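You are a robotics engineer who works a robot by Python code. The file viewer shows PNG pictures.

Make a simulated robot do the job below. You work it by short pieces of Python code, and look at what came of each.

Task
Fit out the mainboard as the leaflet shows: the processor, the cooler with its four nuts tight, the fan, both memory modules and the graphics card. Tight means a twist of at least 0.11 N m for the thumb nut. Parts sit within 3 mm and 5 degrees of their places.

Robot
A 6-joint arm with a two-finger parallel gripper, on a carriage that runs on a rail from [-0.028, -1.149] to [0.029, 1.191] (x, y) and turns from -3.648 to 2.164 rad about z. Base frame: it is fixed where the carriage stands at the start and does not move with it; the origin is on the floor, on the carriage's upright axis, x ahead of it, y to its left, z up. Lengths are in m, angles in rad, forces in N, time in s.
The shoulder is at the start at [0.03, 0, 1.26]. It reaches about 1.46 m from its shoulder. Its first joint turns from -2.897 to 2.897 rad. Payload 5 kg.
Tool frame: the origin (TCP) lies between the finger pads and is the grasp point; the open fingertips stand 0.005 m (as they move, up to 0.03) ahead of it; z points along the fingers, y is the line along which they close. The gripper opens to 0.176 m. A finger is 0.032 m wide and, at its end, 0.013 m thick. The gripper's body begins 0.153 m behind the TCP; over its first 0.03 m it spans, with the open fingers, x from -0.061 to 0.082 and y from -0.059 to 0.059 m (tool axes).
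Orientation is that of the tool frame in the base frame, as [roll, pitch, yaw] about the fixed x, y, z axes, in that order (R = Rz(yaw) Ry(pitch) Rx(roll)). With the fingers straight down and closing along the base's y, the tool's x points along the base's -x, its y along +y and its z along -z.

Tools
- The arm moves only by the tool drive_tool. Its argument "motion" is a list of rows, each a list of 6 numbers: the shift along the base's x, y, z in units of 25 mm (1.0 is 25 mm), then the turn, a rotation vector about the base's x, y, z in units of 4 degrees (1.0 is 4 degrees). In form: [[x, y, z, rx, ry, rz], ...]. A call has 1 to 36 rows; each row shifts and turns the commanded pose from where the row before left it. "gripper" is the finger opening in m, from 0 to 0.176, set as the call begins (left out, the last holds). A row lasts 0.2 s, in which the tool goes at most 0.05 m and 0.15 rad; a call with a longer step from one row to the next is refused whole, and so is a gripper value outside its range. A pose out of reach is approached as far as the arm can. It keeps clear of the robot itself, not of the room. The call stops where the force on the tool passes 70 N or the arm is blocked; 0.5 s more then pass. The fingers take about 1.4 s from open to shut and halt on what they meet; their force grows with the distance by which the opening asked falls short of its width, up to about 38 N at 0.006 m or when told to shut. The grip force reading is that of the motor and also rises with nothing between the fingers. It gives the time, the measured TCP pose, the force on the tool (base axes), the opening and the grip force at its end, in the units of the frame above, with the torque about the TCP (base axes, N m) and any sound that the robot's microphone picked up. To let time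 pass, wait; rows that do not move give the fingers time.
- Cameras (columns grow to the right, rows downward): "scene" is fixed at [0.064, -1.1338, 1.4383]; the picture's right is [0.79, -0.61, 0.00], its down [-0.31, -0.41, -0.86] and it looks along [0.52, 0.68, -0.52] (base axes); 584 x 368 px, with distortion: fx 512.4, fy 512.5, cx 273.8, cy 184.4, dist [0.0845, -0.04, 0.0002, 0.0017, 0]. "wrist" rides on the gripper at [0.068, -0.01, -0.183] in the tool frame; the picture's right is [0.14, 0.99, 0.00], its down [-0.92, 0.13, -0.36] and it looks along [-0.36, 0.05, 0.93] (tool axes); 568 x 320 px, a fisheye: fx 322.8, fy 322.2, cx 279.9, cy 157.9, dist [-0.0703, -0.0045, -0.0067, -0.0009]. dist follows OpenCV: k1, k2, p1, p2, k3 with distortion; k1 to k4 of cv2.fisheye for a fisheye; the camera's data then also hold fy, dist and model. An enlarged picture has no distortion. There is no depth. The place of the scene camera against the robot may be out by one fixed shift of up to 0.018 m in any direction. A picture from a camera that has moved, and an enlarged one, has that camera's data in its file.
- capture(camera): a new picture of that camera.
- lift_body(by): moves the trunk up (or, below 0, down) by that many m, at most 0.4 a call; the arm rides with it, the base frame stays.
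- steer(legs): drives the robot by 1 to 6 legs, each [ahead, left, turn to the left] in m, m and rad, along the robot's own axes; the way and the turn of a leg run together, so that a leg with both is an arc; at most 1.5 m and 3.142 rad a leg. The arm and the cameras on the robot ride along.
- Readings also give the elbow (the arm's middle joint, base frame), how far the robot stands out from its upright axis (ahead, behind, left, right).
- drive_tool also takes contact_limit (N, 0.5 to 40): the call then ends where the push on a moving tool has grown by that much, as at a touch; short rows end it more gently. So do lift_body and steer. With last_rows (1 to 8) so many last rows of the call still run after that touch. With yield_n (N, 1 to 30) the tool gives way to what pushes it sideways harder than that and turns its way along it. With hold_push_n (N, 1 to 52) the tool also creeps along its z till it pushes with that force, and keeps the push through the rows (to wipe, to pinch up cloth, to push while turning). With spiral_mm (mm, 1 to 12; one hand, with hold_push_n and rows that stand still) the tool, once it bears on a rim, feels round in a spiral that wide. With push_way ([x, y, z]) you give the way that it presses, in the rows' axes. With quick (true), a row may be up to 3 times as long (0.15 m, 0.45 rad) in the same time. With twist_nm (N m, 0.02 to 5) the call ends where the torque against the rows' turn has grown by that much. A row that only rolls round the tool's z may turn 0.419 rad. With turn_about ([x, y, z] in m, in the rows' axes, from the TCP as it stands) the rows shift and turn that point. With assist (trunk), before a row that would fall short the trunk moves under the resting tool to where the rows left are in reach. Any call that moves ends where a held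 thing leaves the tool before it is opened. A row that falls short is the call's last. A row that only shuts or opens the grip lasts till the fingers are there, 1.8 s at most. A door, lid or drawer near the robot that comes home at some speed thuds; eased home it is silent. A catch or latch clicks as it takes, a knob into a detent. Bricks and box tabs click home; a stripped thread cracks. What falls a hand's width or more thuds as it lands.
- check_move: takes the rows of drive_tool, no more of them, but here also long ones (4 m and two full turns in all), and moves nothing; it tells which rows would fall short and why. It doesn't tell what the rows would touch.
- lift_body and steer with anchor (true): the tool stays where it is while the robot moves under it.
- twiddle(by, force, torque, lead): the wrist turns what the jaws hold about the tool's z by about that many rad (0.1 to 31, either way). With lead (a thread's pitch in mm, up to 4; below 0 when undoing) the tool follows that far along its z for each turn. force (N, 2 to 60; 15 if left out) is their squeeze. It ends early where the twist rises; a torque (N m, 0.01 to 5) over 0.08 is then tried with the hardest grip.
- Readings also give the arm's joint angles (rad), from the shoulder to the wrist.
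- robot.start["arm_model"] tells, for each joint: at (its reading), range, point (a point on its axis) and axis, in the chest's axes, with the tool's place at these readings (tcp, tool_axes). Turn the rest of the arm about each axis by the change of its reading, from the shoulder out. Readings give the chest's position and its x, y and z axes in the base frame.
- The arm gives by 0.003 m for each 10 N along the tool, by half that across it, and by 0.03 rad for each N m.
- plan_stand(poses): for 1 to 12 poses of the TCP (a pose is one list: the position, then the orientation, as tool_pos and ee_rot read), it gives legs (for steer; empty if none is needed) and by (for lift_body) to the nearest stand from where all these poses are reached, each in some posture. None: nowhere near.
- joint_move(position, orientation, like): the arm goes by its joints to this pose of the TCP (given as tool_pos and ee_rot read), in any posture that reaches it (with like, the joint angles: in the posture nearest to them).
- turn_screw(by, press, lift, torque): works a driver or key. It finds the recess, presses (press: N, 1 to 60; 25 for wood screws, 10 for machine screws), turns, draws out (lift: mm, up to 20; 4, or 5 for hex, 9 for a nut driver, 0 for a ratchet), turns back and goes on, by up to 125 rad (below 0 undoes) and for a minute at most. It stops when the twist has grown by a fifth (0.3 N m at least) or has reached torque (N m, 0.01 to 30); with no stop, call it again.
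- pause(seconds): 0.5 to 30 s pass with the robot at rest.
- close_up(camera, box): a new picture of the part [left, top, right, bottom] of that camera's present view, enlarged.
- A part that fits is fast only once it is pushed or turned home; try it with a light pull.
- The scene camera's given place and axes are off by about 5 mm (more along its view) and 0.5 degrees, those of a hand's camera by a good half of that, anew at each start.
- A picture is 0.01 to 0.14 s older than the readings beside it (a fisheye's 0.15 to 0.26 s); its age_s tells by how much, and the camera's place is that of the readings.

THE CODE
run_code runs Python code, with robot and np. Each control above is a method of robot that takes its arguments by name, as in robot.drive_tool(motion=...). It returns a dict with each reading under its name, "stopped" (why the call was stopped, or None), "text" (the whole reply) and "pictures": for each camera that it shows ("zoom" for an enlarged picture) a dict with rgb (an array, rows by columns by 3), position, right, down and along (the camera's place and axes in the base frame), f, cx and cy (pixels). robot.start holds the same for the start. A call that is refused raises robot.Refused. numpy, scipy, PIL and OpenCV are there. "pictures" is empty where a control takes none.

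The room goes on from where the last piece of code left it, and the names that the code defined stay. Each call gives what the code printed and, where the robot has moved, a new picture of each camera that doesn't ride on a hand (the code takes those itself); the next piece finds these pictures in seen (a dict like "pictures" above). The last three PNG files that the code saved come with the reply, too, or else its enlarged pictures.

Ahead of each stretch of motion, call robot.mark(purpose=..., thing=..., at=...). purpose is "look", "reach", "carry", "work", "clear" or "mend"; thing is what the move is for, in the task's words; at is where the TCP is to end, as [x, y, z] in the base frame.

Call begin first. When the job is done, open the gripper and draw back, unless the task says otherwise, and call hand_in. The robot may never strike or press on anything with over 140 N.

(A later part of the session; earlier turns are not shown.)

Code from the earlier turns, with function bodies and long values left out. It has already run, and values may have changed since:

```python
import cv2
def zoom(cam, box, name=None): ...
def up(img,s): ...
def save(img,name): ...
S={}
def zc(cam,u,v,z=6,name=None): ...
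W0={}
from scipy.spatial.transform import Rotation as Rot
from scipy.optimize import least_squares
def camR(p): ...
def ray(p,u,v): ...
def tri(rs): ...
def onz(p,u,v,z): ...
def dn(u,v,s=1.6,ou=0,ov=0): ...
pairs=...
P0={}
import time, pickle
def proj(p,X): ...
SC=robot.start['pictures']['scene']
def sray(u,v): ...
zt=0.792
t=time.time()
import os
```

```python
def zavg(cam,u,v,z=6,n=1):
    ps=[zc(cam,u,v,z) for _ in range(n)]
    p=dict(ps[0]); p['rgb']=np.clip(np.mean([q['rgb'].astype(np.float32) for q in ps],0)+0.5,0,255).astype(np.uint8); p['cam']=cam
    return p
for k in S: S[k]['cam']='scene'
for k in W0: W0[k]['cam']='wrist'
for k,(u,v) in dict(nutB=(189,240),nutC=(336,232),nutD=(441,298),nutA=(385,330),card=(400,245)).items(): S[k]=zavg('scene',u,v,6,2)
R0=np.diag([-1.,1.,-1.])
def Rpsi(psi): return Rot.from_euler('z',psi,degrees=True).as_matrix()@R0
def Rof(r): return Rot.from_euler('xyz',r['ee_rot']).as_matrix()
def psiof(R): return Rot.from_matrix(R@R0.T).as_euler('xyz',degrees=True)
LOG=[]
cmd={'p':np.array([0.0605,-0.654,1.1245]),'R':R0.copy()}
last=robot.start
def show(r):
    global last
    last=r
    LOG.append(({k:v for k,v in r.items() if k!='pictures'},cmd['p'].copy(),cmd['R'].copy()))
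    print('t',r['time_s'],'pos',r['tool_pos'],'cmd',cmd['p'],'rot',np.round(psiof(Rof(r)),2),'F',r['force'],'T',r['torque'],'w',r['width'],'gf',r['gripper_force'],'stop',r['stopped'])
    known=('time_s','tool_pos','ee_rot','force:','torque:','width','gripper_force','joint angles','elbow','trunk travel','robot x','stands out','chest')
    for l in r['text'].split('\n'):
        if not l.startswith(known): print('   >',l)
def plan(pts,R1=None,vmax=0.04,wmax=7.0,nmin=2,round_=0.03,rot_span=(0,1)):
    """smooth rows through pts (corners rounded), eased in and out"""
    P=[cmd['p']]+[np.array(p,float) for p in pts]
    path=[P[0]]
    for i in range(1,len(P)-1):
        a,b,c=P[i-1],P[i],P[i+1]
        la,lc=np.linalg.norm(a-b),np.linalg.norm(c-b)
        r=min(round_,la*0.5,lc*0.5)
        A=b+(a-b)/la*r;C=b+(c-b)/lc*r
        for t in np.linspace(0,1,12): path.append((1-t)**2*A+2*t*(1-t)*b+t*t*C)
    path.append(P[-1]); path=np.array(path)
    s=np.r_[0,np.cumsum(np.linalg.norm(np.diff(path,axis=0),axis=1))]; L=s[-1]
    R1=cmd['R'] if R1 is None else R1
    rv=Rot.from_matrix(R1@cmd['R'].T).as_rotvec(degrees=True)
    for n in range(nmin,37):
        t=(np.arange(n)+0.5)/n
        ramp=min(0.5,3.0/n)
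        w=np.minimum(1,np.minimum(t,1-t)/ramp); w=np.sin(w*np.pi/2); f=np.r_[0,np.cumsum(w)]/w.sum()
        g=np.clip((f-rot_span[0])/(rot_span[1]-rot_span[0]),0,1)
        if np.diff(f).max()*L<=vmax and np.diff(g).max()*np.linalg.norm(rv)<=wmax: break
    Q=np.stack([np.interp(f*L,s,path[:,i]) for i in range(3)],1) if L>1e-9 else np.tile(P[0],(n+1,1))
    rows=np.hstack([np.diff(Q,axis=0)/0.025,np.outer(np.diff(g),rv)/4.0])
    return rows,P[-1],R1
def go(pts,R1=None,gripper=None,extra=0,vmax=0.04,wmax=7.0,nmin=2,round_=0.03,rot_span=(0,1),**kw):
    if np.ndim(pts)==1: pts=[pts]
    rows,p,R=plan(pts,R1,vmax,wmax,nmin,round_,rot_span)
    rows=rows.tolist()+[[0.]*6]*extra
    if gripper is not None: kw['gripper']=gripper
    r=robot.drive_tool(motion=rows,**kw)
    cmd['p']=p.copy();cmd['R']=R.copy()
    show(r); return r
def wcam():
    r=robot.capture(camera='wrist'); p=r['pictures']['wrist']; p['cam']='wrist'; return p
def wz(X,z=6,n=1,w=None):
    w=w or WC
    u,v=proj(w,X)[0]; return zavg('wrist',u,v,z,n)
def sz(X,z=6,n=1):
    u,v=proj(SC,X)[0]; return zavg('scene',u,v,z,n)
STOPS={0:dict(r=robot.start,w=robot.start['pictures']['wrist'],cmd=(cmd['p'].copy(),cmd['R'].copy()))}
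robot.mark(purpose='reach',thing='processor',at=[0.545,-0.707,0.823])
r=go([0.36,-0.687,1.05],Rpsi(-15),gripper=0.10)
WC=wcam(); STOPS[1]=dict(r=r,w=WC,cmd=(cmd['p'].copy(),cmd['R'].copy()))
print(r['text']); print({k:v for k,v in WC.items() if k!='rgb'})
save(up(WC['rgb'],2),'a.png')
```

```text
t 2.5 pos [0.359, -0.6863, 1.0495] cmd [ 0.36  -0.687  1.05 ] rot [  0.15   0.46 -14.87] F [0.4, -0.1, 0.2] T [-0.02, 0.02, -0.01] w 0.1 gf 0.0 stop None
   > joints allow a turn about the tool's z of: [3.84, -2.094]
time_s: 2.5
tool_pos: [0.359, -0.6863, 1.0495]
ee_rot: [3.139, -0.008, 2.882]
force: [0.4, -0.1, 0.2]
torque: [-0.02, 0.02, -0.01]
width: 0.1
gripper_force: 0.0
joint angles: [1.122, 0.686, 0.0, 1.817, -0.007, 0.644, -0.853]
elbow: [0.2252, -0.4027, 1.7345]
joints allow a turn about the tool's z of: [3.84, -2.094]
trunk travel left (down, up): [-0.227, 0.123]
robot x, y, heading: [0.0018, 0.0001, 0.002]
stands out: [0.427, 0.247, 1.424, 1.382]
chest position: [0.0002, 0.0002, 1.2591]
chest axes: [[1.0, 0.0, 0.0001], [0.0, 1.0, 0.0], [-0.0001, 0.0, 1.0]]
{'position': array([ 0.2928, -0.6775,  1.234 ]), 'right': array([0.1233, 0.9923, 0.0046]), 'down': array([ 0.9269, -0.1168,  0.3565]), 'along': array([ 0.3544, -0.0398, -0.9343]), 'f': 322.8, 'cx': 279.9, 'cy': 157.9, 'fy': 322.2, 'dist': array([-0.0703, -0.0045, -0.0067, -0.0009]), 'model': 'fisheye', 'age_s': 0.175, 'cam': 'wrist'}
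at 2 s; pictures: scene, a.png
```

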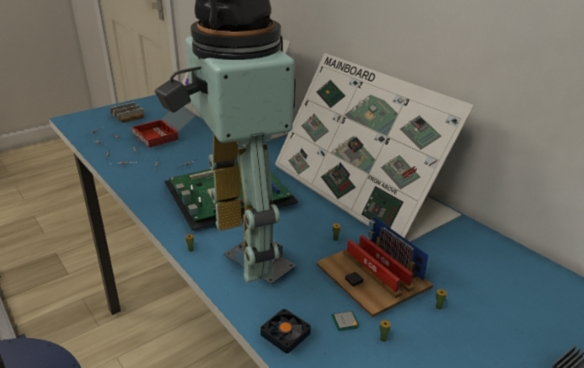

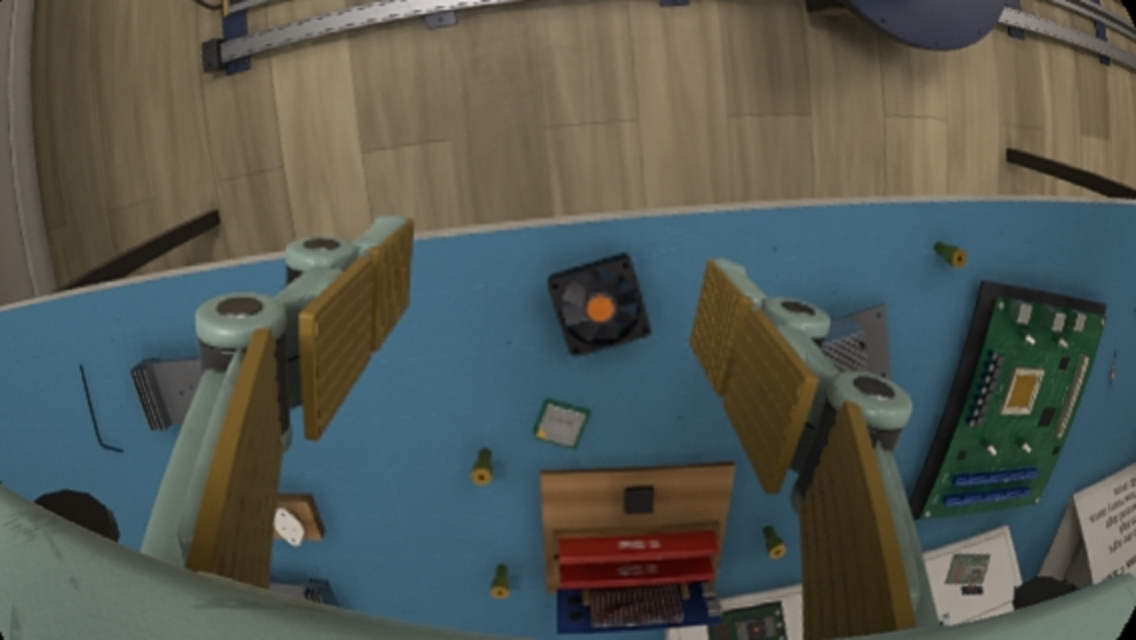

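```python
W1={}
for k,X in dict(fan=[.4475,-.668,.81],cpu=[.553,-.735,.8],nutB=[.427,-.386,.826],nutC=[.683,-.535,.826],nutD=[.692,-.77,.826],pad=[.625,-.64,.81],ramA=[.67,-.61,.84],ramB=[.665,-.71,.84],
   b1=[.51,-.29,.83],b2=[.63,-.31,.83],b3=[.55,-.2,.83],b4=[.69,-.3,.83]).items():
    W1[k]=wz(X,6,2)
W1['fl']=zavg('wrist',195,135,4); W1['fr']=zavg('wrist',360,155,4)
S1={'tip':zavg('scene',245,235,4,2),'body':zavg('scene',240,95,3,2)}
def tile(imgs,cols,s=1):
    H=max(i.shape[0] for i in imgs);W=max(i.shape[1] for i in imgs)
    rows=-(-len(imgs)//cols); o=np.zeros((rows*H,cols*W,3),np.uint8)
    for k,i in enumerate(imgs): o[k//cols*H:k//cols*H+i.shape[0],k%cols*W:k%cols*W+i.shape[1]]=i
    return up(o,s) if s!=1 else o
for k in W1: print(k,W1[k]['f'],W1[k]['rgb'].shape)
save(tile([W1[k]['rgb'] for k in ['fan','cpu','pad','ramA','ramB','b1','b2','fl','fr']],3),'a.png')
save(tile([S1[k]['rgb'] for k in S1],2,1.6),'b.png')
```

```text
fan 1903.2 (568, 568, 3)
cpu 1856.0 (568, 568, 3)
nutB 1060.3 (568, 568, 3)
nutC 1456.3 (568, 568, 3)
nutD 1701.9 (568, 568, 3)
pad 1758.4 (568, 568, 3)
ramA 1625.8 (568, 568, 3)
ramB 1734.4 (568, 568, 3)
b1 827.1 (568, 568, 3)
b2 870.2 (568, 568, 3)
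b3 740.5 (568, 568, 3)
b4 833.7 (568, 568, 3)
fl 1131.1 (568, 568, 3)
fr 1155.8 (568, 568, 3)
at 2 s; pictures: a.png, b.png
```

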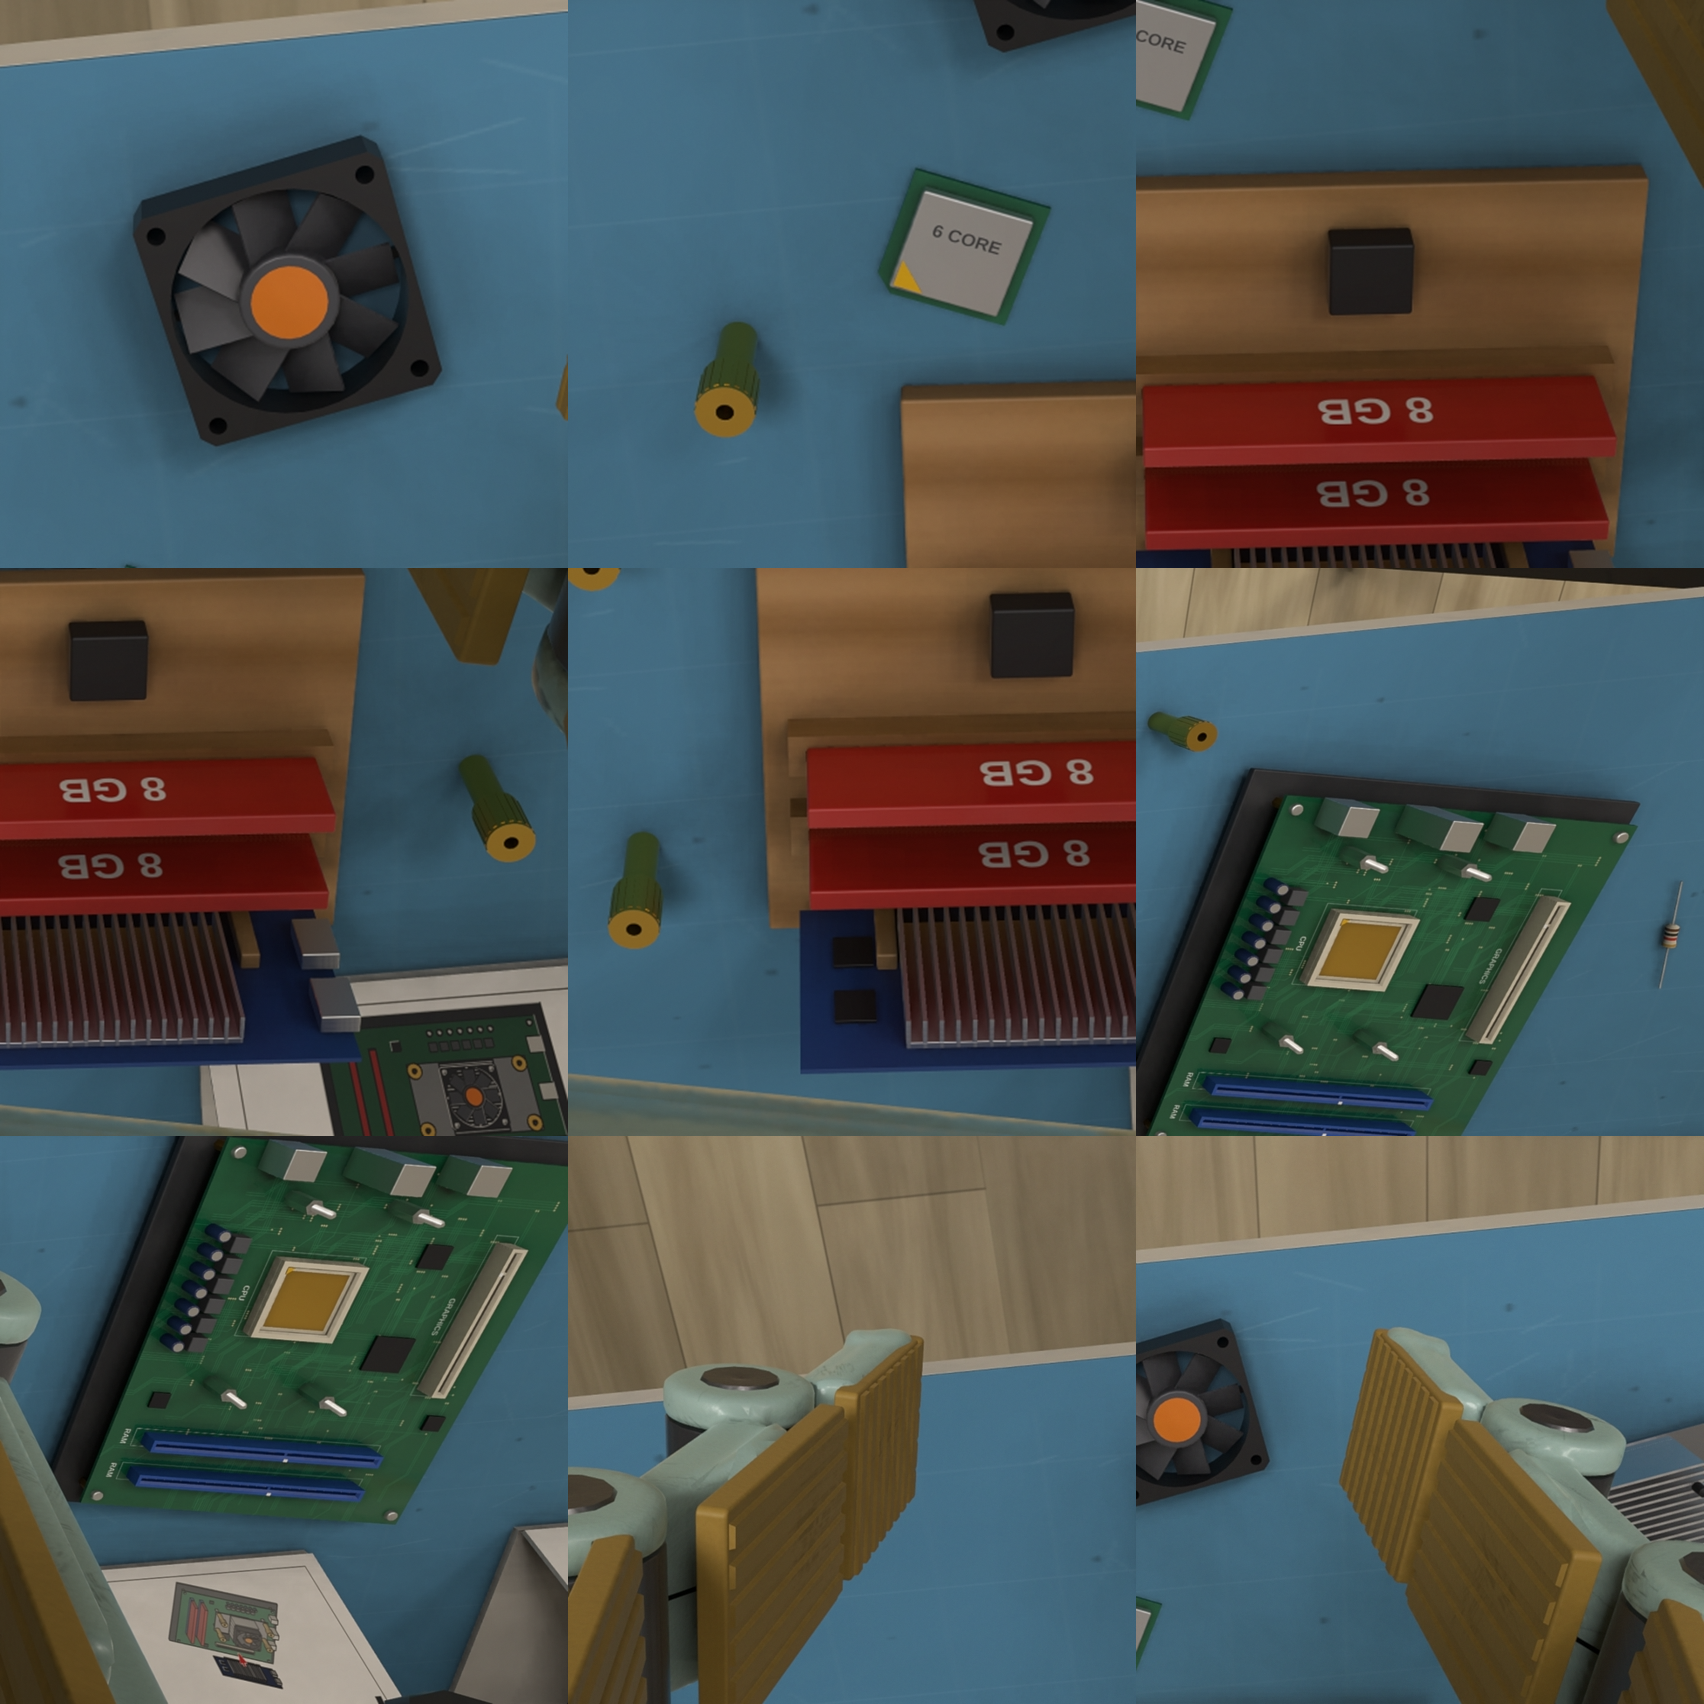

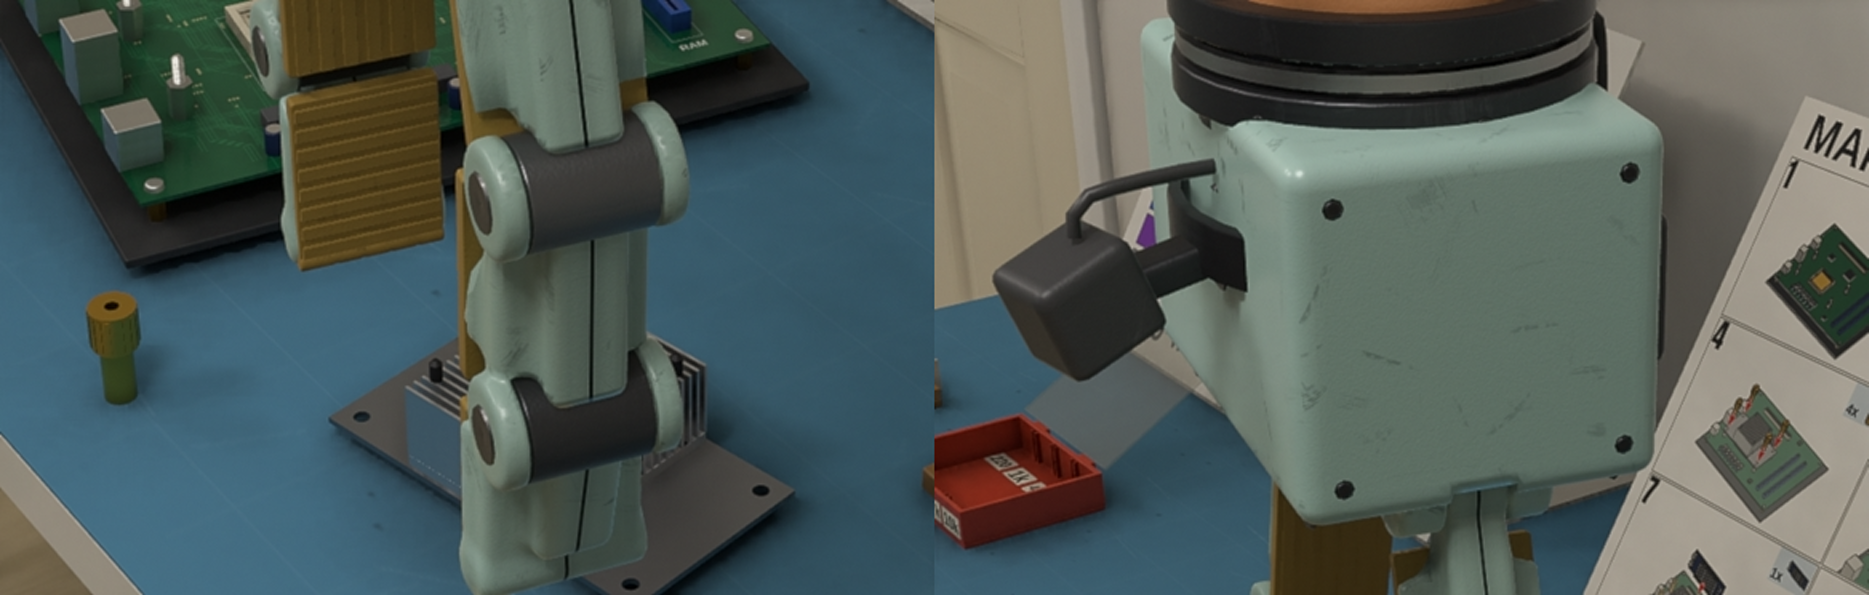

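```python
from scipy.ndimage import map_coordinates, gaussian_filter, gaussian_filter1d
AM=robot.start['arm_model']
def fk(q,chest=None):
    R=np.array(AM['tool_axes']).T; p=np.array(AM['tcp'])
    for i in range(6,-1,-1):
        a=np.array(AM['axis'][i])
        if np.linalg.norm(a)<0.5: continue
        Q=Rot.from_rotvec(a/np.linalg.norm(a)*(q[i]-AM['at'][i])).as_matrix(); o=np.array(AM['point'][i])
        p=o+Q@(p-o);R=Q@R
    return p+(0 if chest is None else np.array(chest)),R
def stopinfo(k):
    s=STOPS[k];r=s['r'];R=Rof(r);w=s['w']
    p,Rk=fk(r['joint angles'],r['chest position'])
    print(k,'cam in tool',R.T@(w['position']-r['tool_pos']),Rot.from_matrix(R.T@camR(w)).as_euler('xyz',degrees=True),'| fk',p,psiof(Rk))
for k in STOPS: stopinfo(k)
def samp(img,uv):
    return np.stack([map_coordinates(img[...,c].astype(np.float32),[uv[...,1],uv[...,0]],order=1,mode='nearest') for c in range(3)],-1)
def edgefind(img,pts,nrm,rng,pol=0):
    t=np.arange(-rng-2,rng+2.01,0.25)
    v=samp(img,pts[:,None,:]+t[None,:,None]*nrm[:,None,:])
    tg=np.stack([-nrm[:,1],nrm[:,0]],1)
    for s in(-1,1): v=v+samp(img,(pts+s*tg)[:,None,:]+t[None,:,None]*nrm[:,None,:])
    g=gaussian_filter1d(v/3,3,axis=1,order=1)*4
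    if np.isscalar(pol): m=np.linalg.norm(g,axis=2) if pol==0 else pol*g.mean(2)
    else: m=g@np.array(pol,float)
    m=np.where(np.abs(t)[None]<=rng,m,-1e3)
    i=np.clip(m.argmax(1),1,len(t)-2);k=np.arange(len(i))
    a,b,c=m[k,i-1],m[k,i],m[k,i+1]; ok=(a>-999)&(c>-999)
    d=np.where(ok,0.5*(a-c)/np.minimum(a-2*b+c,-1e-6),0)
    off=t[i]+0.25*d
    return pts+off[:,None]*nrm,np.where(ok,np.maximum(b,0),0)
def circ(p,uv,r,z,pol=0,rng=4,ang=(0,360)):
    """refine centre pixel of a level circle of radius r at height z near pixel uv"""
    X=onz(p,*uv,z); a=np.radians(np.linspace(*ang,48,endpoint=False)); c=np.array(uv,float); s=1.0
    E=proj(p,X+r*np.stack([np.cos(a),np.sin(a),0*a],1))-c
    T=proj(p,X+r*np.stack([np.cos(a+.01),np.sin(a+.01),0*a],1))-c-E; N=np.stack([T[:,1],-T[:,0]],1); N/=np.linalg.norm(N,axis=1)[:,None]; N*=np.sign((N*E).sum(1))[:,None]
    for it in range(4):
        Q,w=edgefind(p['rgb'],c+s*E,N,rng if it<2 else min(rng,2),pol); w=np.sqrt(np.minimum(w/max(np.median(w),1e-6),1))
        f=least_squares(lambda x:w*((x[:2]+x[2]*E-Q)*N).sum(1),np.r_[c,s],loss='cauchy',f_scale=0.4); c=f.x[:2];s=f.x[2]
    return c,s*r,np.median(np.abs(f.fun))
def line(p,a,b,rng=3,pol=0,trim=0.12):
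    a=np.array(a,float);b=np.array(b,float)
    for it in range(3):
        L=np.linalg.norm(b-a);d=(b-a)/L;n=np.array([d[1],-d[0]]);t=np.linspace(trim,1-trim,max(8,int(L/2)))
        P=a+t[:,None]*(b-a); H,W=p['rgb'].shape[:2]; ok=(P[:,0]>3)&(P[:,0]<W-4)&(P[:,1]>3)&(P[:,1]<H-4); P=P[ok];t=t[ok]
        Q,w=edgefind(p['rgb'],P,np.tile(n,(len(t),1)),rng if it==0 else min(rng,1.5),pol); o=(Q-P)@n; w=np.sqrt(np.minimum(w/max(np.median(w),1e-6),1))
        f=least_squares(lambda x:w*(x[0]*(1-t)+x[1]*t-o),[np.median(o)]*2,loss='cauchy',f_scale=0.3); a=a+f.x[0]*n;b=b+f.x[1]*n
    return a,b
def isect(l,m):
    h=np.cross(np.cross(np.r_[l[0],1],np.r_[l[1],1]),np.cross(np.r_[m[0],1],np.r_[m[1],1])); return h[:2]/h[2]
def poly(p,uvs,rng=3,pol=0,trim=0.12):
    """pol: sign of change going outward"""
    uvs=np.array(uvs,float);n=len(uvs);c=uvs.mean(0);Ls=[]
    for i in range(n):
        a,b=uvs[i],uvs[(i+1)%n]; d=b-a; sg=np.sign(np.array([d[1],-d[0]])@(a-c))
        Ls.append(line(p,a,b,rng,pol*sg if np.isscalar(pol) else np.array(pol)*sg,trim))
    return np.array([isect(Ls[i-1],Ls[i]) for i in range(n)])
OBS={}
def add(view,name,p,uv,sig=0.5): OBS[(view,name)]=(np.array([(uv[0]-p['cx'])/p['f'],(uv[1]-p['cy'])/p['f']]),sig/p['f'])
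def addc(view,name,p,uv,r,z,pol=0,rng=4,sig=0.3,quiet=False,**kw):
    c,rr,e=circ(p,uv,r,z,pol,rng,**kw); add(view,name,p,c,sig)
    if not quiet: print(view,name,'shift',np.round(c-uv,1),'r %.2f e %.2f'%(rr*1e3,e))
    return c
for k,(a,b) in pairs.items():
    spec={'fanO':(.0095,0),'nutA':(.0023,1)}.get(k) or {'fan':(.0023,1),'coo':(.0028,0)}.get(k[:3])
    for view,p,uv in(('S',S[a[0]],a[1]),(0,W0[b[0]],b[1])):
        if k=='nutA' and view==0: continue
        if spec: addc(view,k,p,uv,spec[0],P0[k][2],spec[1] if k[:3]!='coo' else [1,0,0],2)
        else: add(view,k,p,uv,0.8)
for k,uv in dict(fanA=(365,175),fanB=(156,236),fanC=(218,426),fanD=(420,368)).items(): addc(1,k,W1['fan'],uv,.0023,.81,1,2)
addc(1,'fanO',W1['fan'],(289,302),.0095,.81)
addc(1,'nutA',W1['cpu'],(725-568,412),.0023,.826,1)
addc(1,'nutC',W1['ramA'],(511,843-568),.0023,.826,1)
addc(1,'nutD',W1['ramB'],(634-568,929-568),.0023,.826,1)
addc(1,'nutB',W1['b1'],(1202-1136,737-568),.0023,.826,1,2)
addc(0,'nutB',W0['cool'],dn(684,1325,ov=568),.0023,.826,1,2)
for k,uv in dict(cpu1=(1051-568,207),cpu2=(916-568,169),cpu4=(1005-568,324)).items(): add(1,k,W1['cpu'],uv,0.8)
add(1,'screw1',W1['b1'],(1297.5-1136,809.5-568),.8);add(1,'screw2',W1['b1'],(1622.5-1136,837.5-568),.8)
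add(1,'screw3',W1['b2'],(392.5,1516.5-1136),.8);add(1,'screw4',W1['b2'],(98,1496-1136),.8)
add('S','screw3',S['ram'],dn(1343,101,ou=584),.8);add('S','screw4',S['ram'],dn(1654,430,ou=584),.8)
def findnut(p,near=None):
    im=p['rgb'].astype(int); m=((im[...,0]-im[...,2]>55)&(im[...,0]-im[...,1]>15)&(im[...,1]-im[...,2]>35)).astype(np.uint8)
    cs,h=cv2.findContours(m,cv2.RETR_CCOMP,cv2.CHAIN_APPROX_NONE); best=None
    near=np.array(im.shape[1::-1])/2 if near is None else near
    for c,hh in zip(cs,h[0]):
        if hh[3]>=0 and cv2.contourArea(c)>40:
            q=c[:,0].mean(0)
            if im[int(q[1]),int(q[0])].sum()<110 and (best is None or np.linalg.norm(q-near)<np.linalg.norm(best-near)): best=q
    return best
for k in 'BCD':
    p=S['nut'+k]; uv=findnut(p); print(uv)
    if uv is not None: addc('S','nut'+k,p,uv,.0023,.826,1,2)
```

```text
0 cam in tool [ 0.0664 -0.0087 -0.1822] [-21.1552   0.0858  82.0716] | fk [ 0.061  -0.6535  1.1232] [0.0335 0.0016 0.0081]
1 cam in tool [ 0.0677 -0.008  -0.184 ] [-21.3228   0.0515  82.208 ] | fk [ 0.3592 -0.686   1.0494] [  0.0843   0.391  -15.0828]
S fanA shift [0.4 0.1] r 2.14 e 0.03
0 fanA shift [-0.1  0.1] r 2.10 e 0.03
S fanB shift [-0.1 -0.1] r 2.15 e 0.03
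0 fanB shift [-0.1  0. ] r 2.07 e 0.02
S fanC shift [-0.2 -0.1] r 2.14 e 0.02
0 fanC shift [0.1 0.2] r 2.07 e 0.02
S fanD shift [ 0.1 -0.2] r 2.14 e 0.05
0 fanD shift [-0.  -0.2] r 2.07 e 0.02
S fanO shift [-0.4  0.1] r 9.16 e 0.07
0 fanO shift [-0.4  0.5] r 9.14 e 0.04
S coolA shift [ 0.1 -0.1] r 2.55 e 0.03
0 coolA shift [0.1 0.1] r 2.49 e 0.03
S coolB shift [ 0.1 -0.2] r 2.57 e 0.05
0 coolB shift [-0.3  0.2] r 2.48 e 0.02
S coolC shift [ 0.1 -0.3] r 2.54 e 0.03
0 coolC shift [ 0.2 -0.3] r 2.47 e 0.03
S nutA shift [-0.3 -0.1] r 2.27 e 0.03
1 fanA shift [-0.7 -0.7] r 2.18 e 0.03
1 fanB shift [-0.3  0.3] r 2.18 e 0.03
1 fanC shift [-0.4 -0.4] r 2.17 e 0.05
1 fanD shift [-0.8 -0.1] r 2.17 e 0.05
1 fanO shift [0.1 0.4] r 9.15 e 0.05
1 nutA shift [-0.7  0. ] r 2.33 e 0.03
1 nutC shift [-0.3 -0.4] r 2.30 e 0.04
1 nutD shift [-0.6  0.1] r 2.32 e 0.02
1 nutB shift [-0.4 -0.3] r 2.19 e 0.02
0 nutB shift [-0.2 -0.1] r 2.20 e 0.02
[293.3143 164.1143]
S nutB shift [ 0.2 -0.1] r 2.20 e 0.02
[296.     147.4688]
S nutC shift [ 0.2 -0. ] r 2.20 e 0.02
[297.9286 151.4524]
S nutD shift [-0.1 -0. ] r 2.25 e 0.04
at 2 s; pictures: none, as the robot has not moved
```

```python
def stop(k):
    global WC
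    WC=wcam(); STOPS[k]=dict(r=last,w=WC,cmd=(cmd['p'].copy(),cmd['R'].copy())); stopinfo(k)
r=go([[0.52,-0.705,1.0],[0.543,-0.708,0.90]],Rpsi(-25),gripper=0.048,round_=0.06)
stop(2)
W2={}
for k,X in dict(fan=[.4475,-.668,.81],cpu=[.545,-.708,.795],nutA=[.567,-.771,.826],pad=[.625,-.64,.81],nutD=[.692,-.78,.826],coolB=[.52,-.55,.81],coolA=[.5,-.46,.81],nutB=[.427,-.386,.826],nutC=[.683,-.535,.826]).items():
    W2[k]=wz(X,6 if k!='fan' else 5,2)
W2['fing']=zavg('wrist',280,135,3,2)
S2={'tip':sz([.543,-.708,.89],6,2),'body':sz([.52,-.76,1.10],4,2)}
save(up(WC['rgb'],2),'c.png')
save(tile([W2[k]['rgb'] for k in ['fan','cpu','nutA','coolB','coolA','fing']],3),'a.png')
save(tile([S2[k]['rgb'] for k in S2],2,1.6),'b.png')
```

```text
t 4.8 pos [0.5436, -0.709, 0.8988] cmd [ 0.543 -0.708  0.9  ] rot [ -0.03   0.23 -25.01] F [0.6, 0.1, 0.3] T [-0.06, -0.03, -0.01] w 0.0476 gf 0.2 stop None
   > joints allow a turn about the tool's z of: [3.491, -2.443]
2 cam in tool [ 0.0686 -0.0079 -0.1852] [-21.3157  -0.0672  82.0121] | fk [ 0.5436 -0.7073  0.8982] [ -0.048    0.2612 -24.9131]
at 5 s; pictures: scene, c.png, a.png, b.png
```

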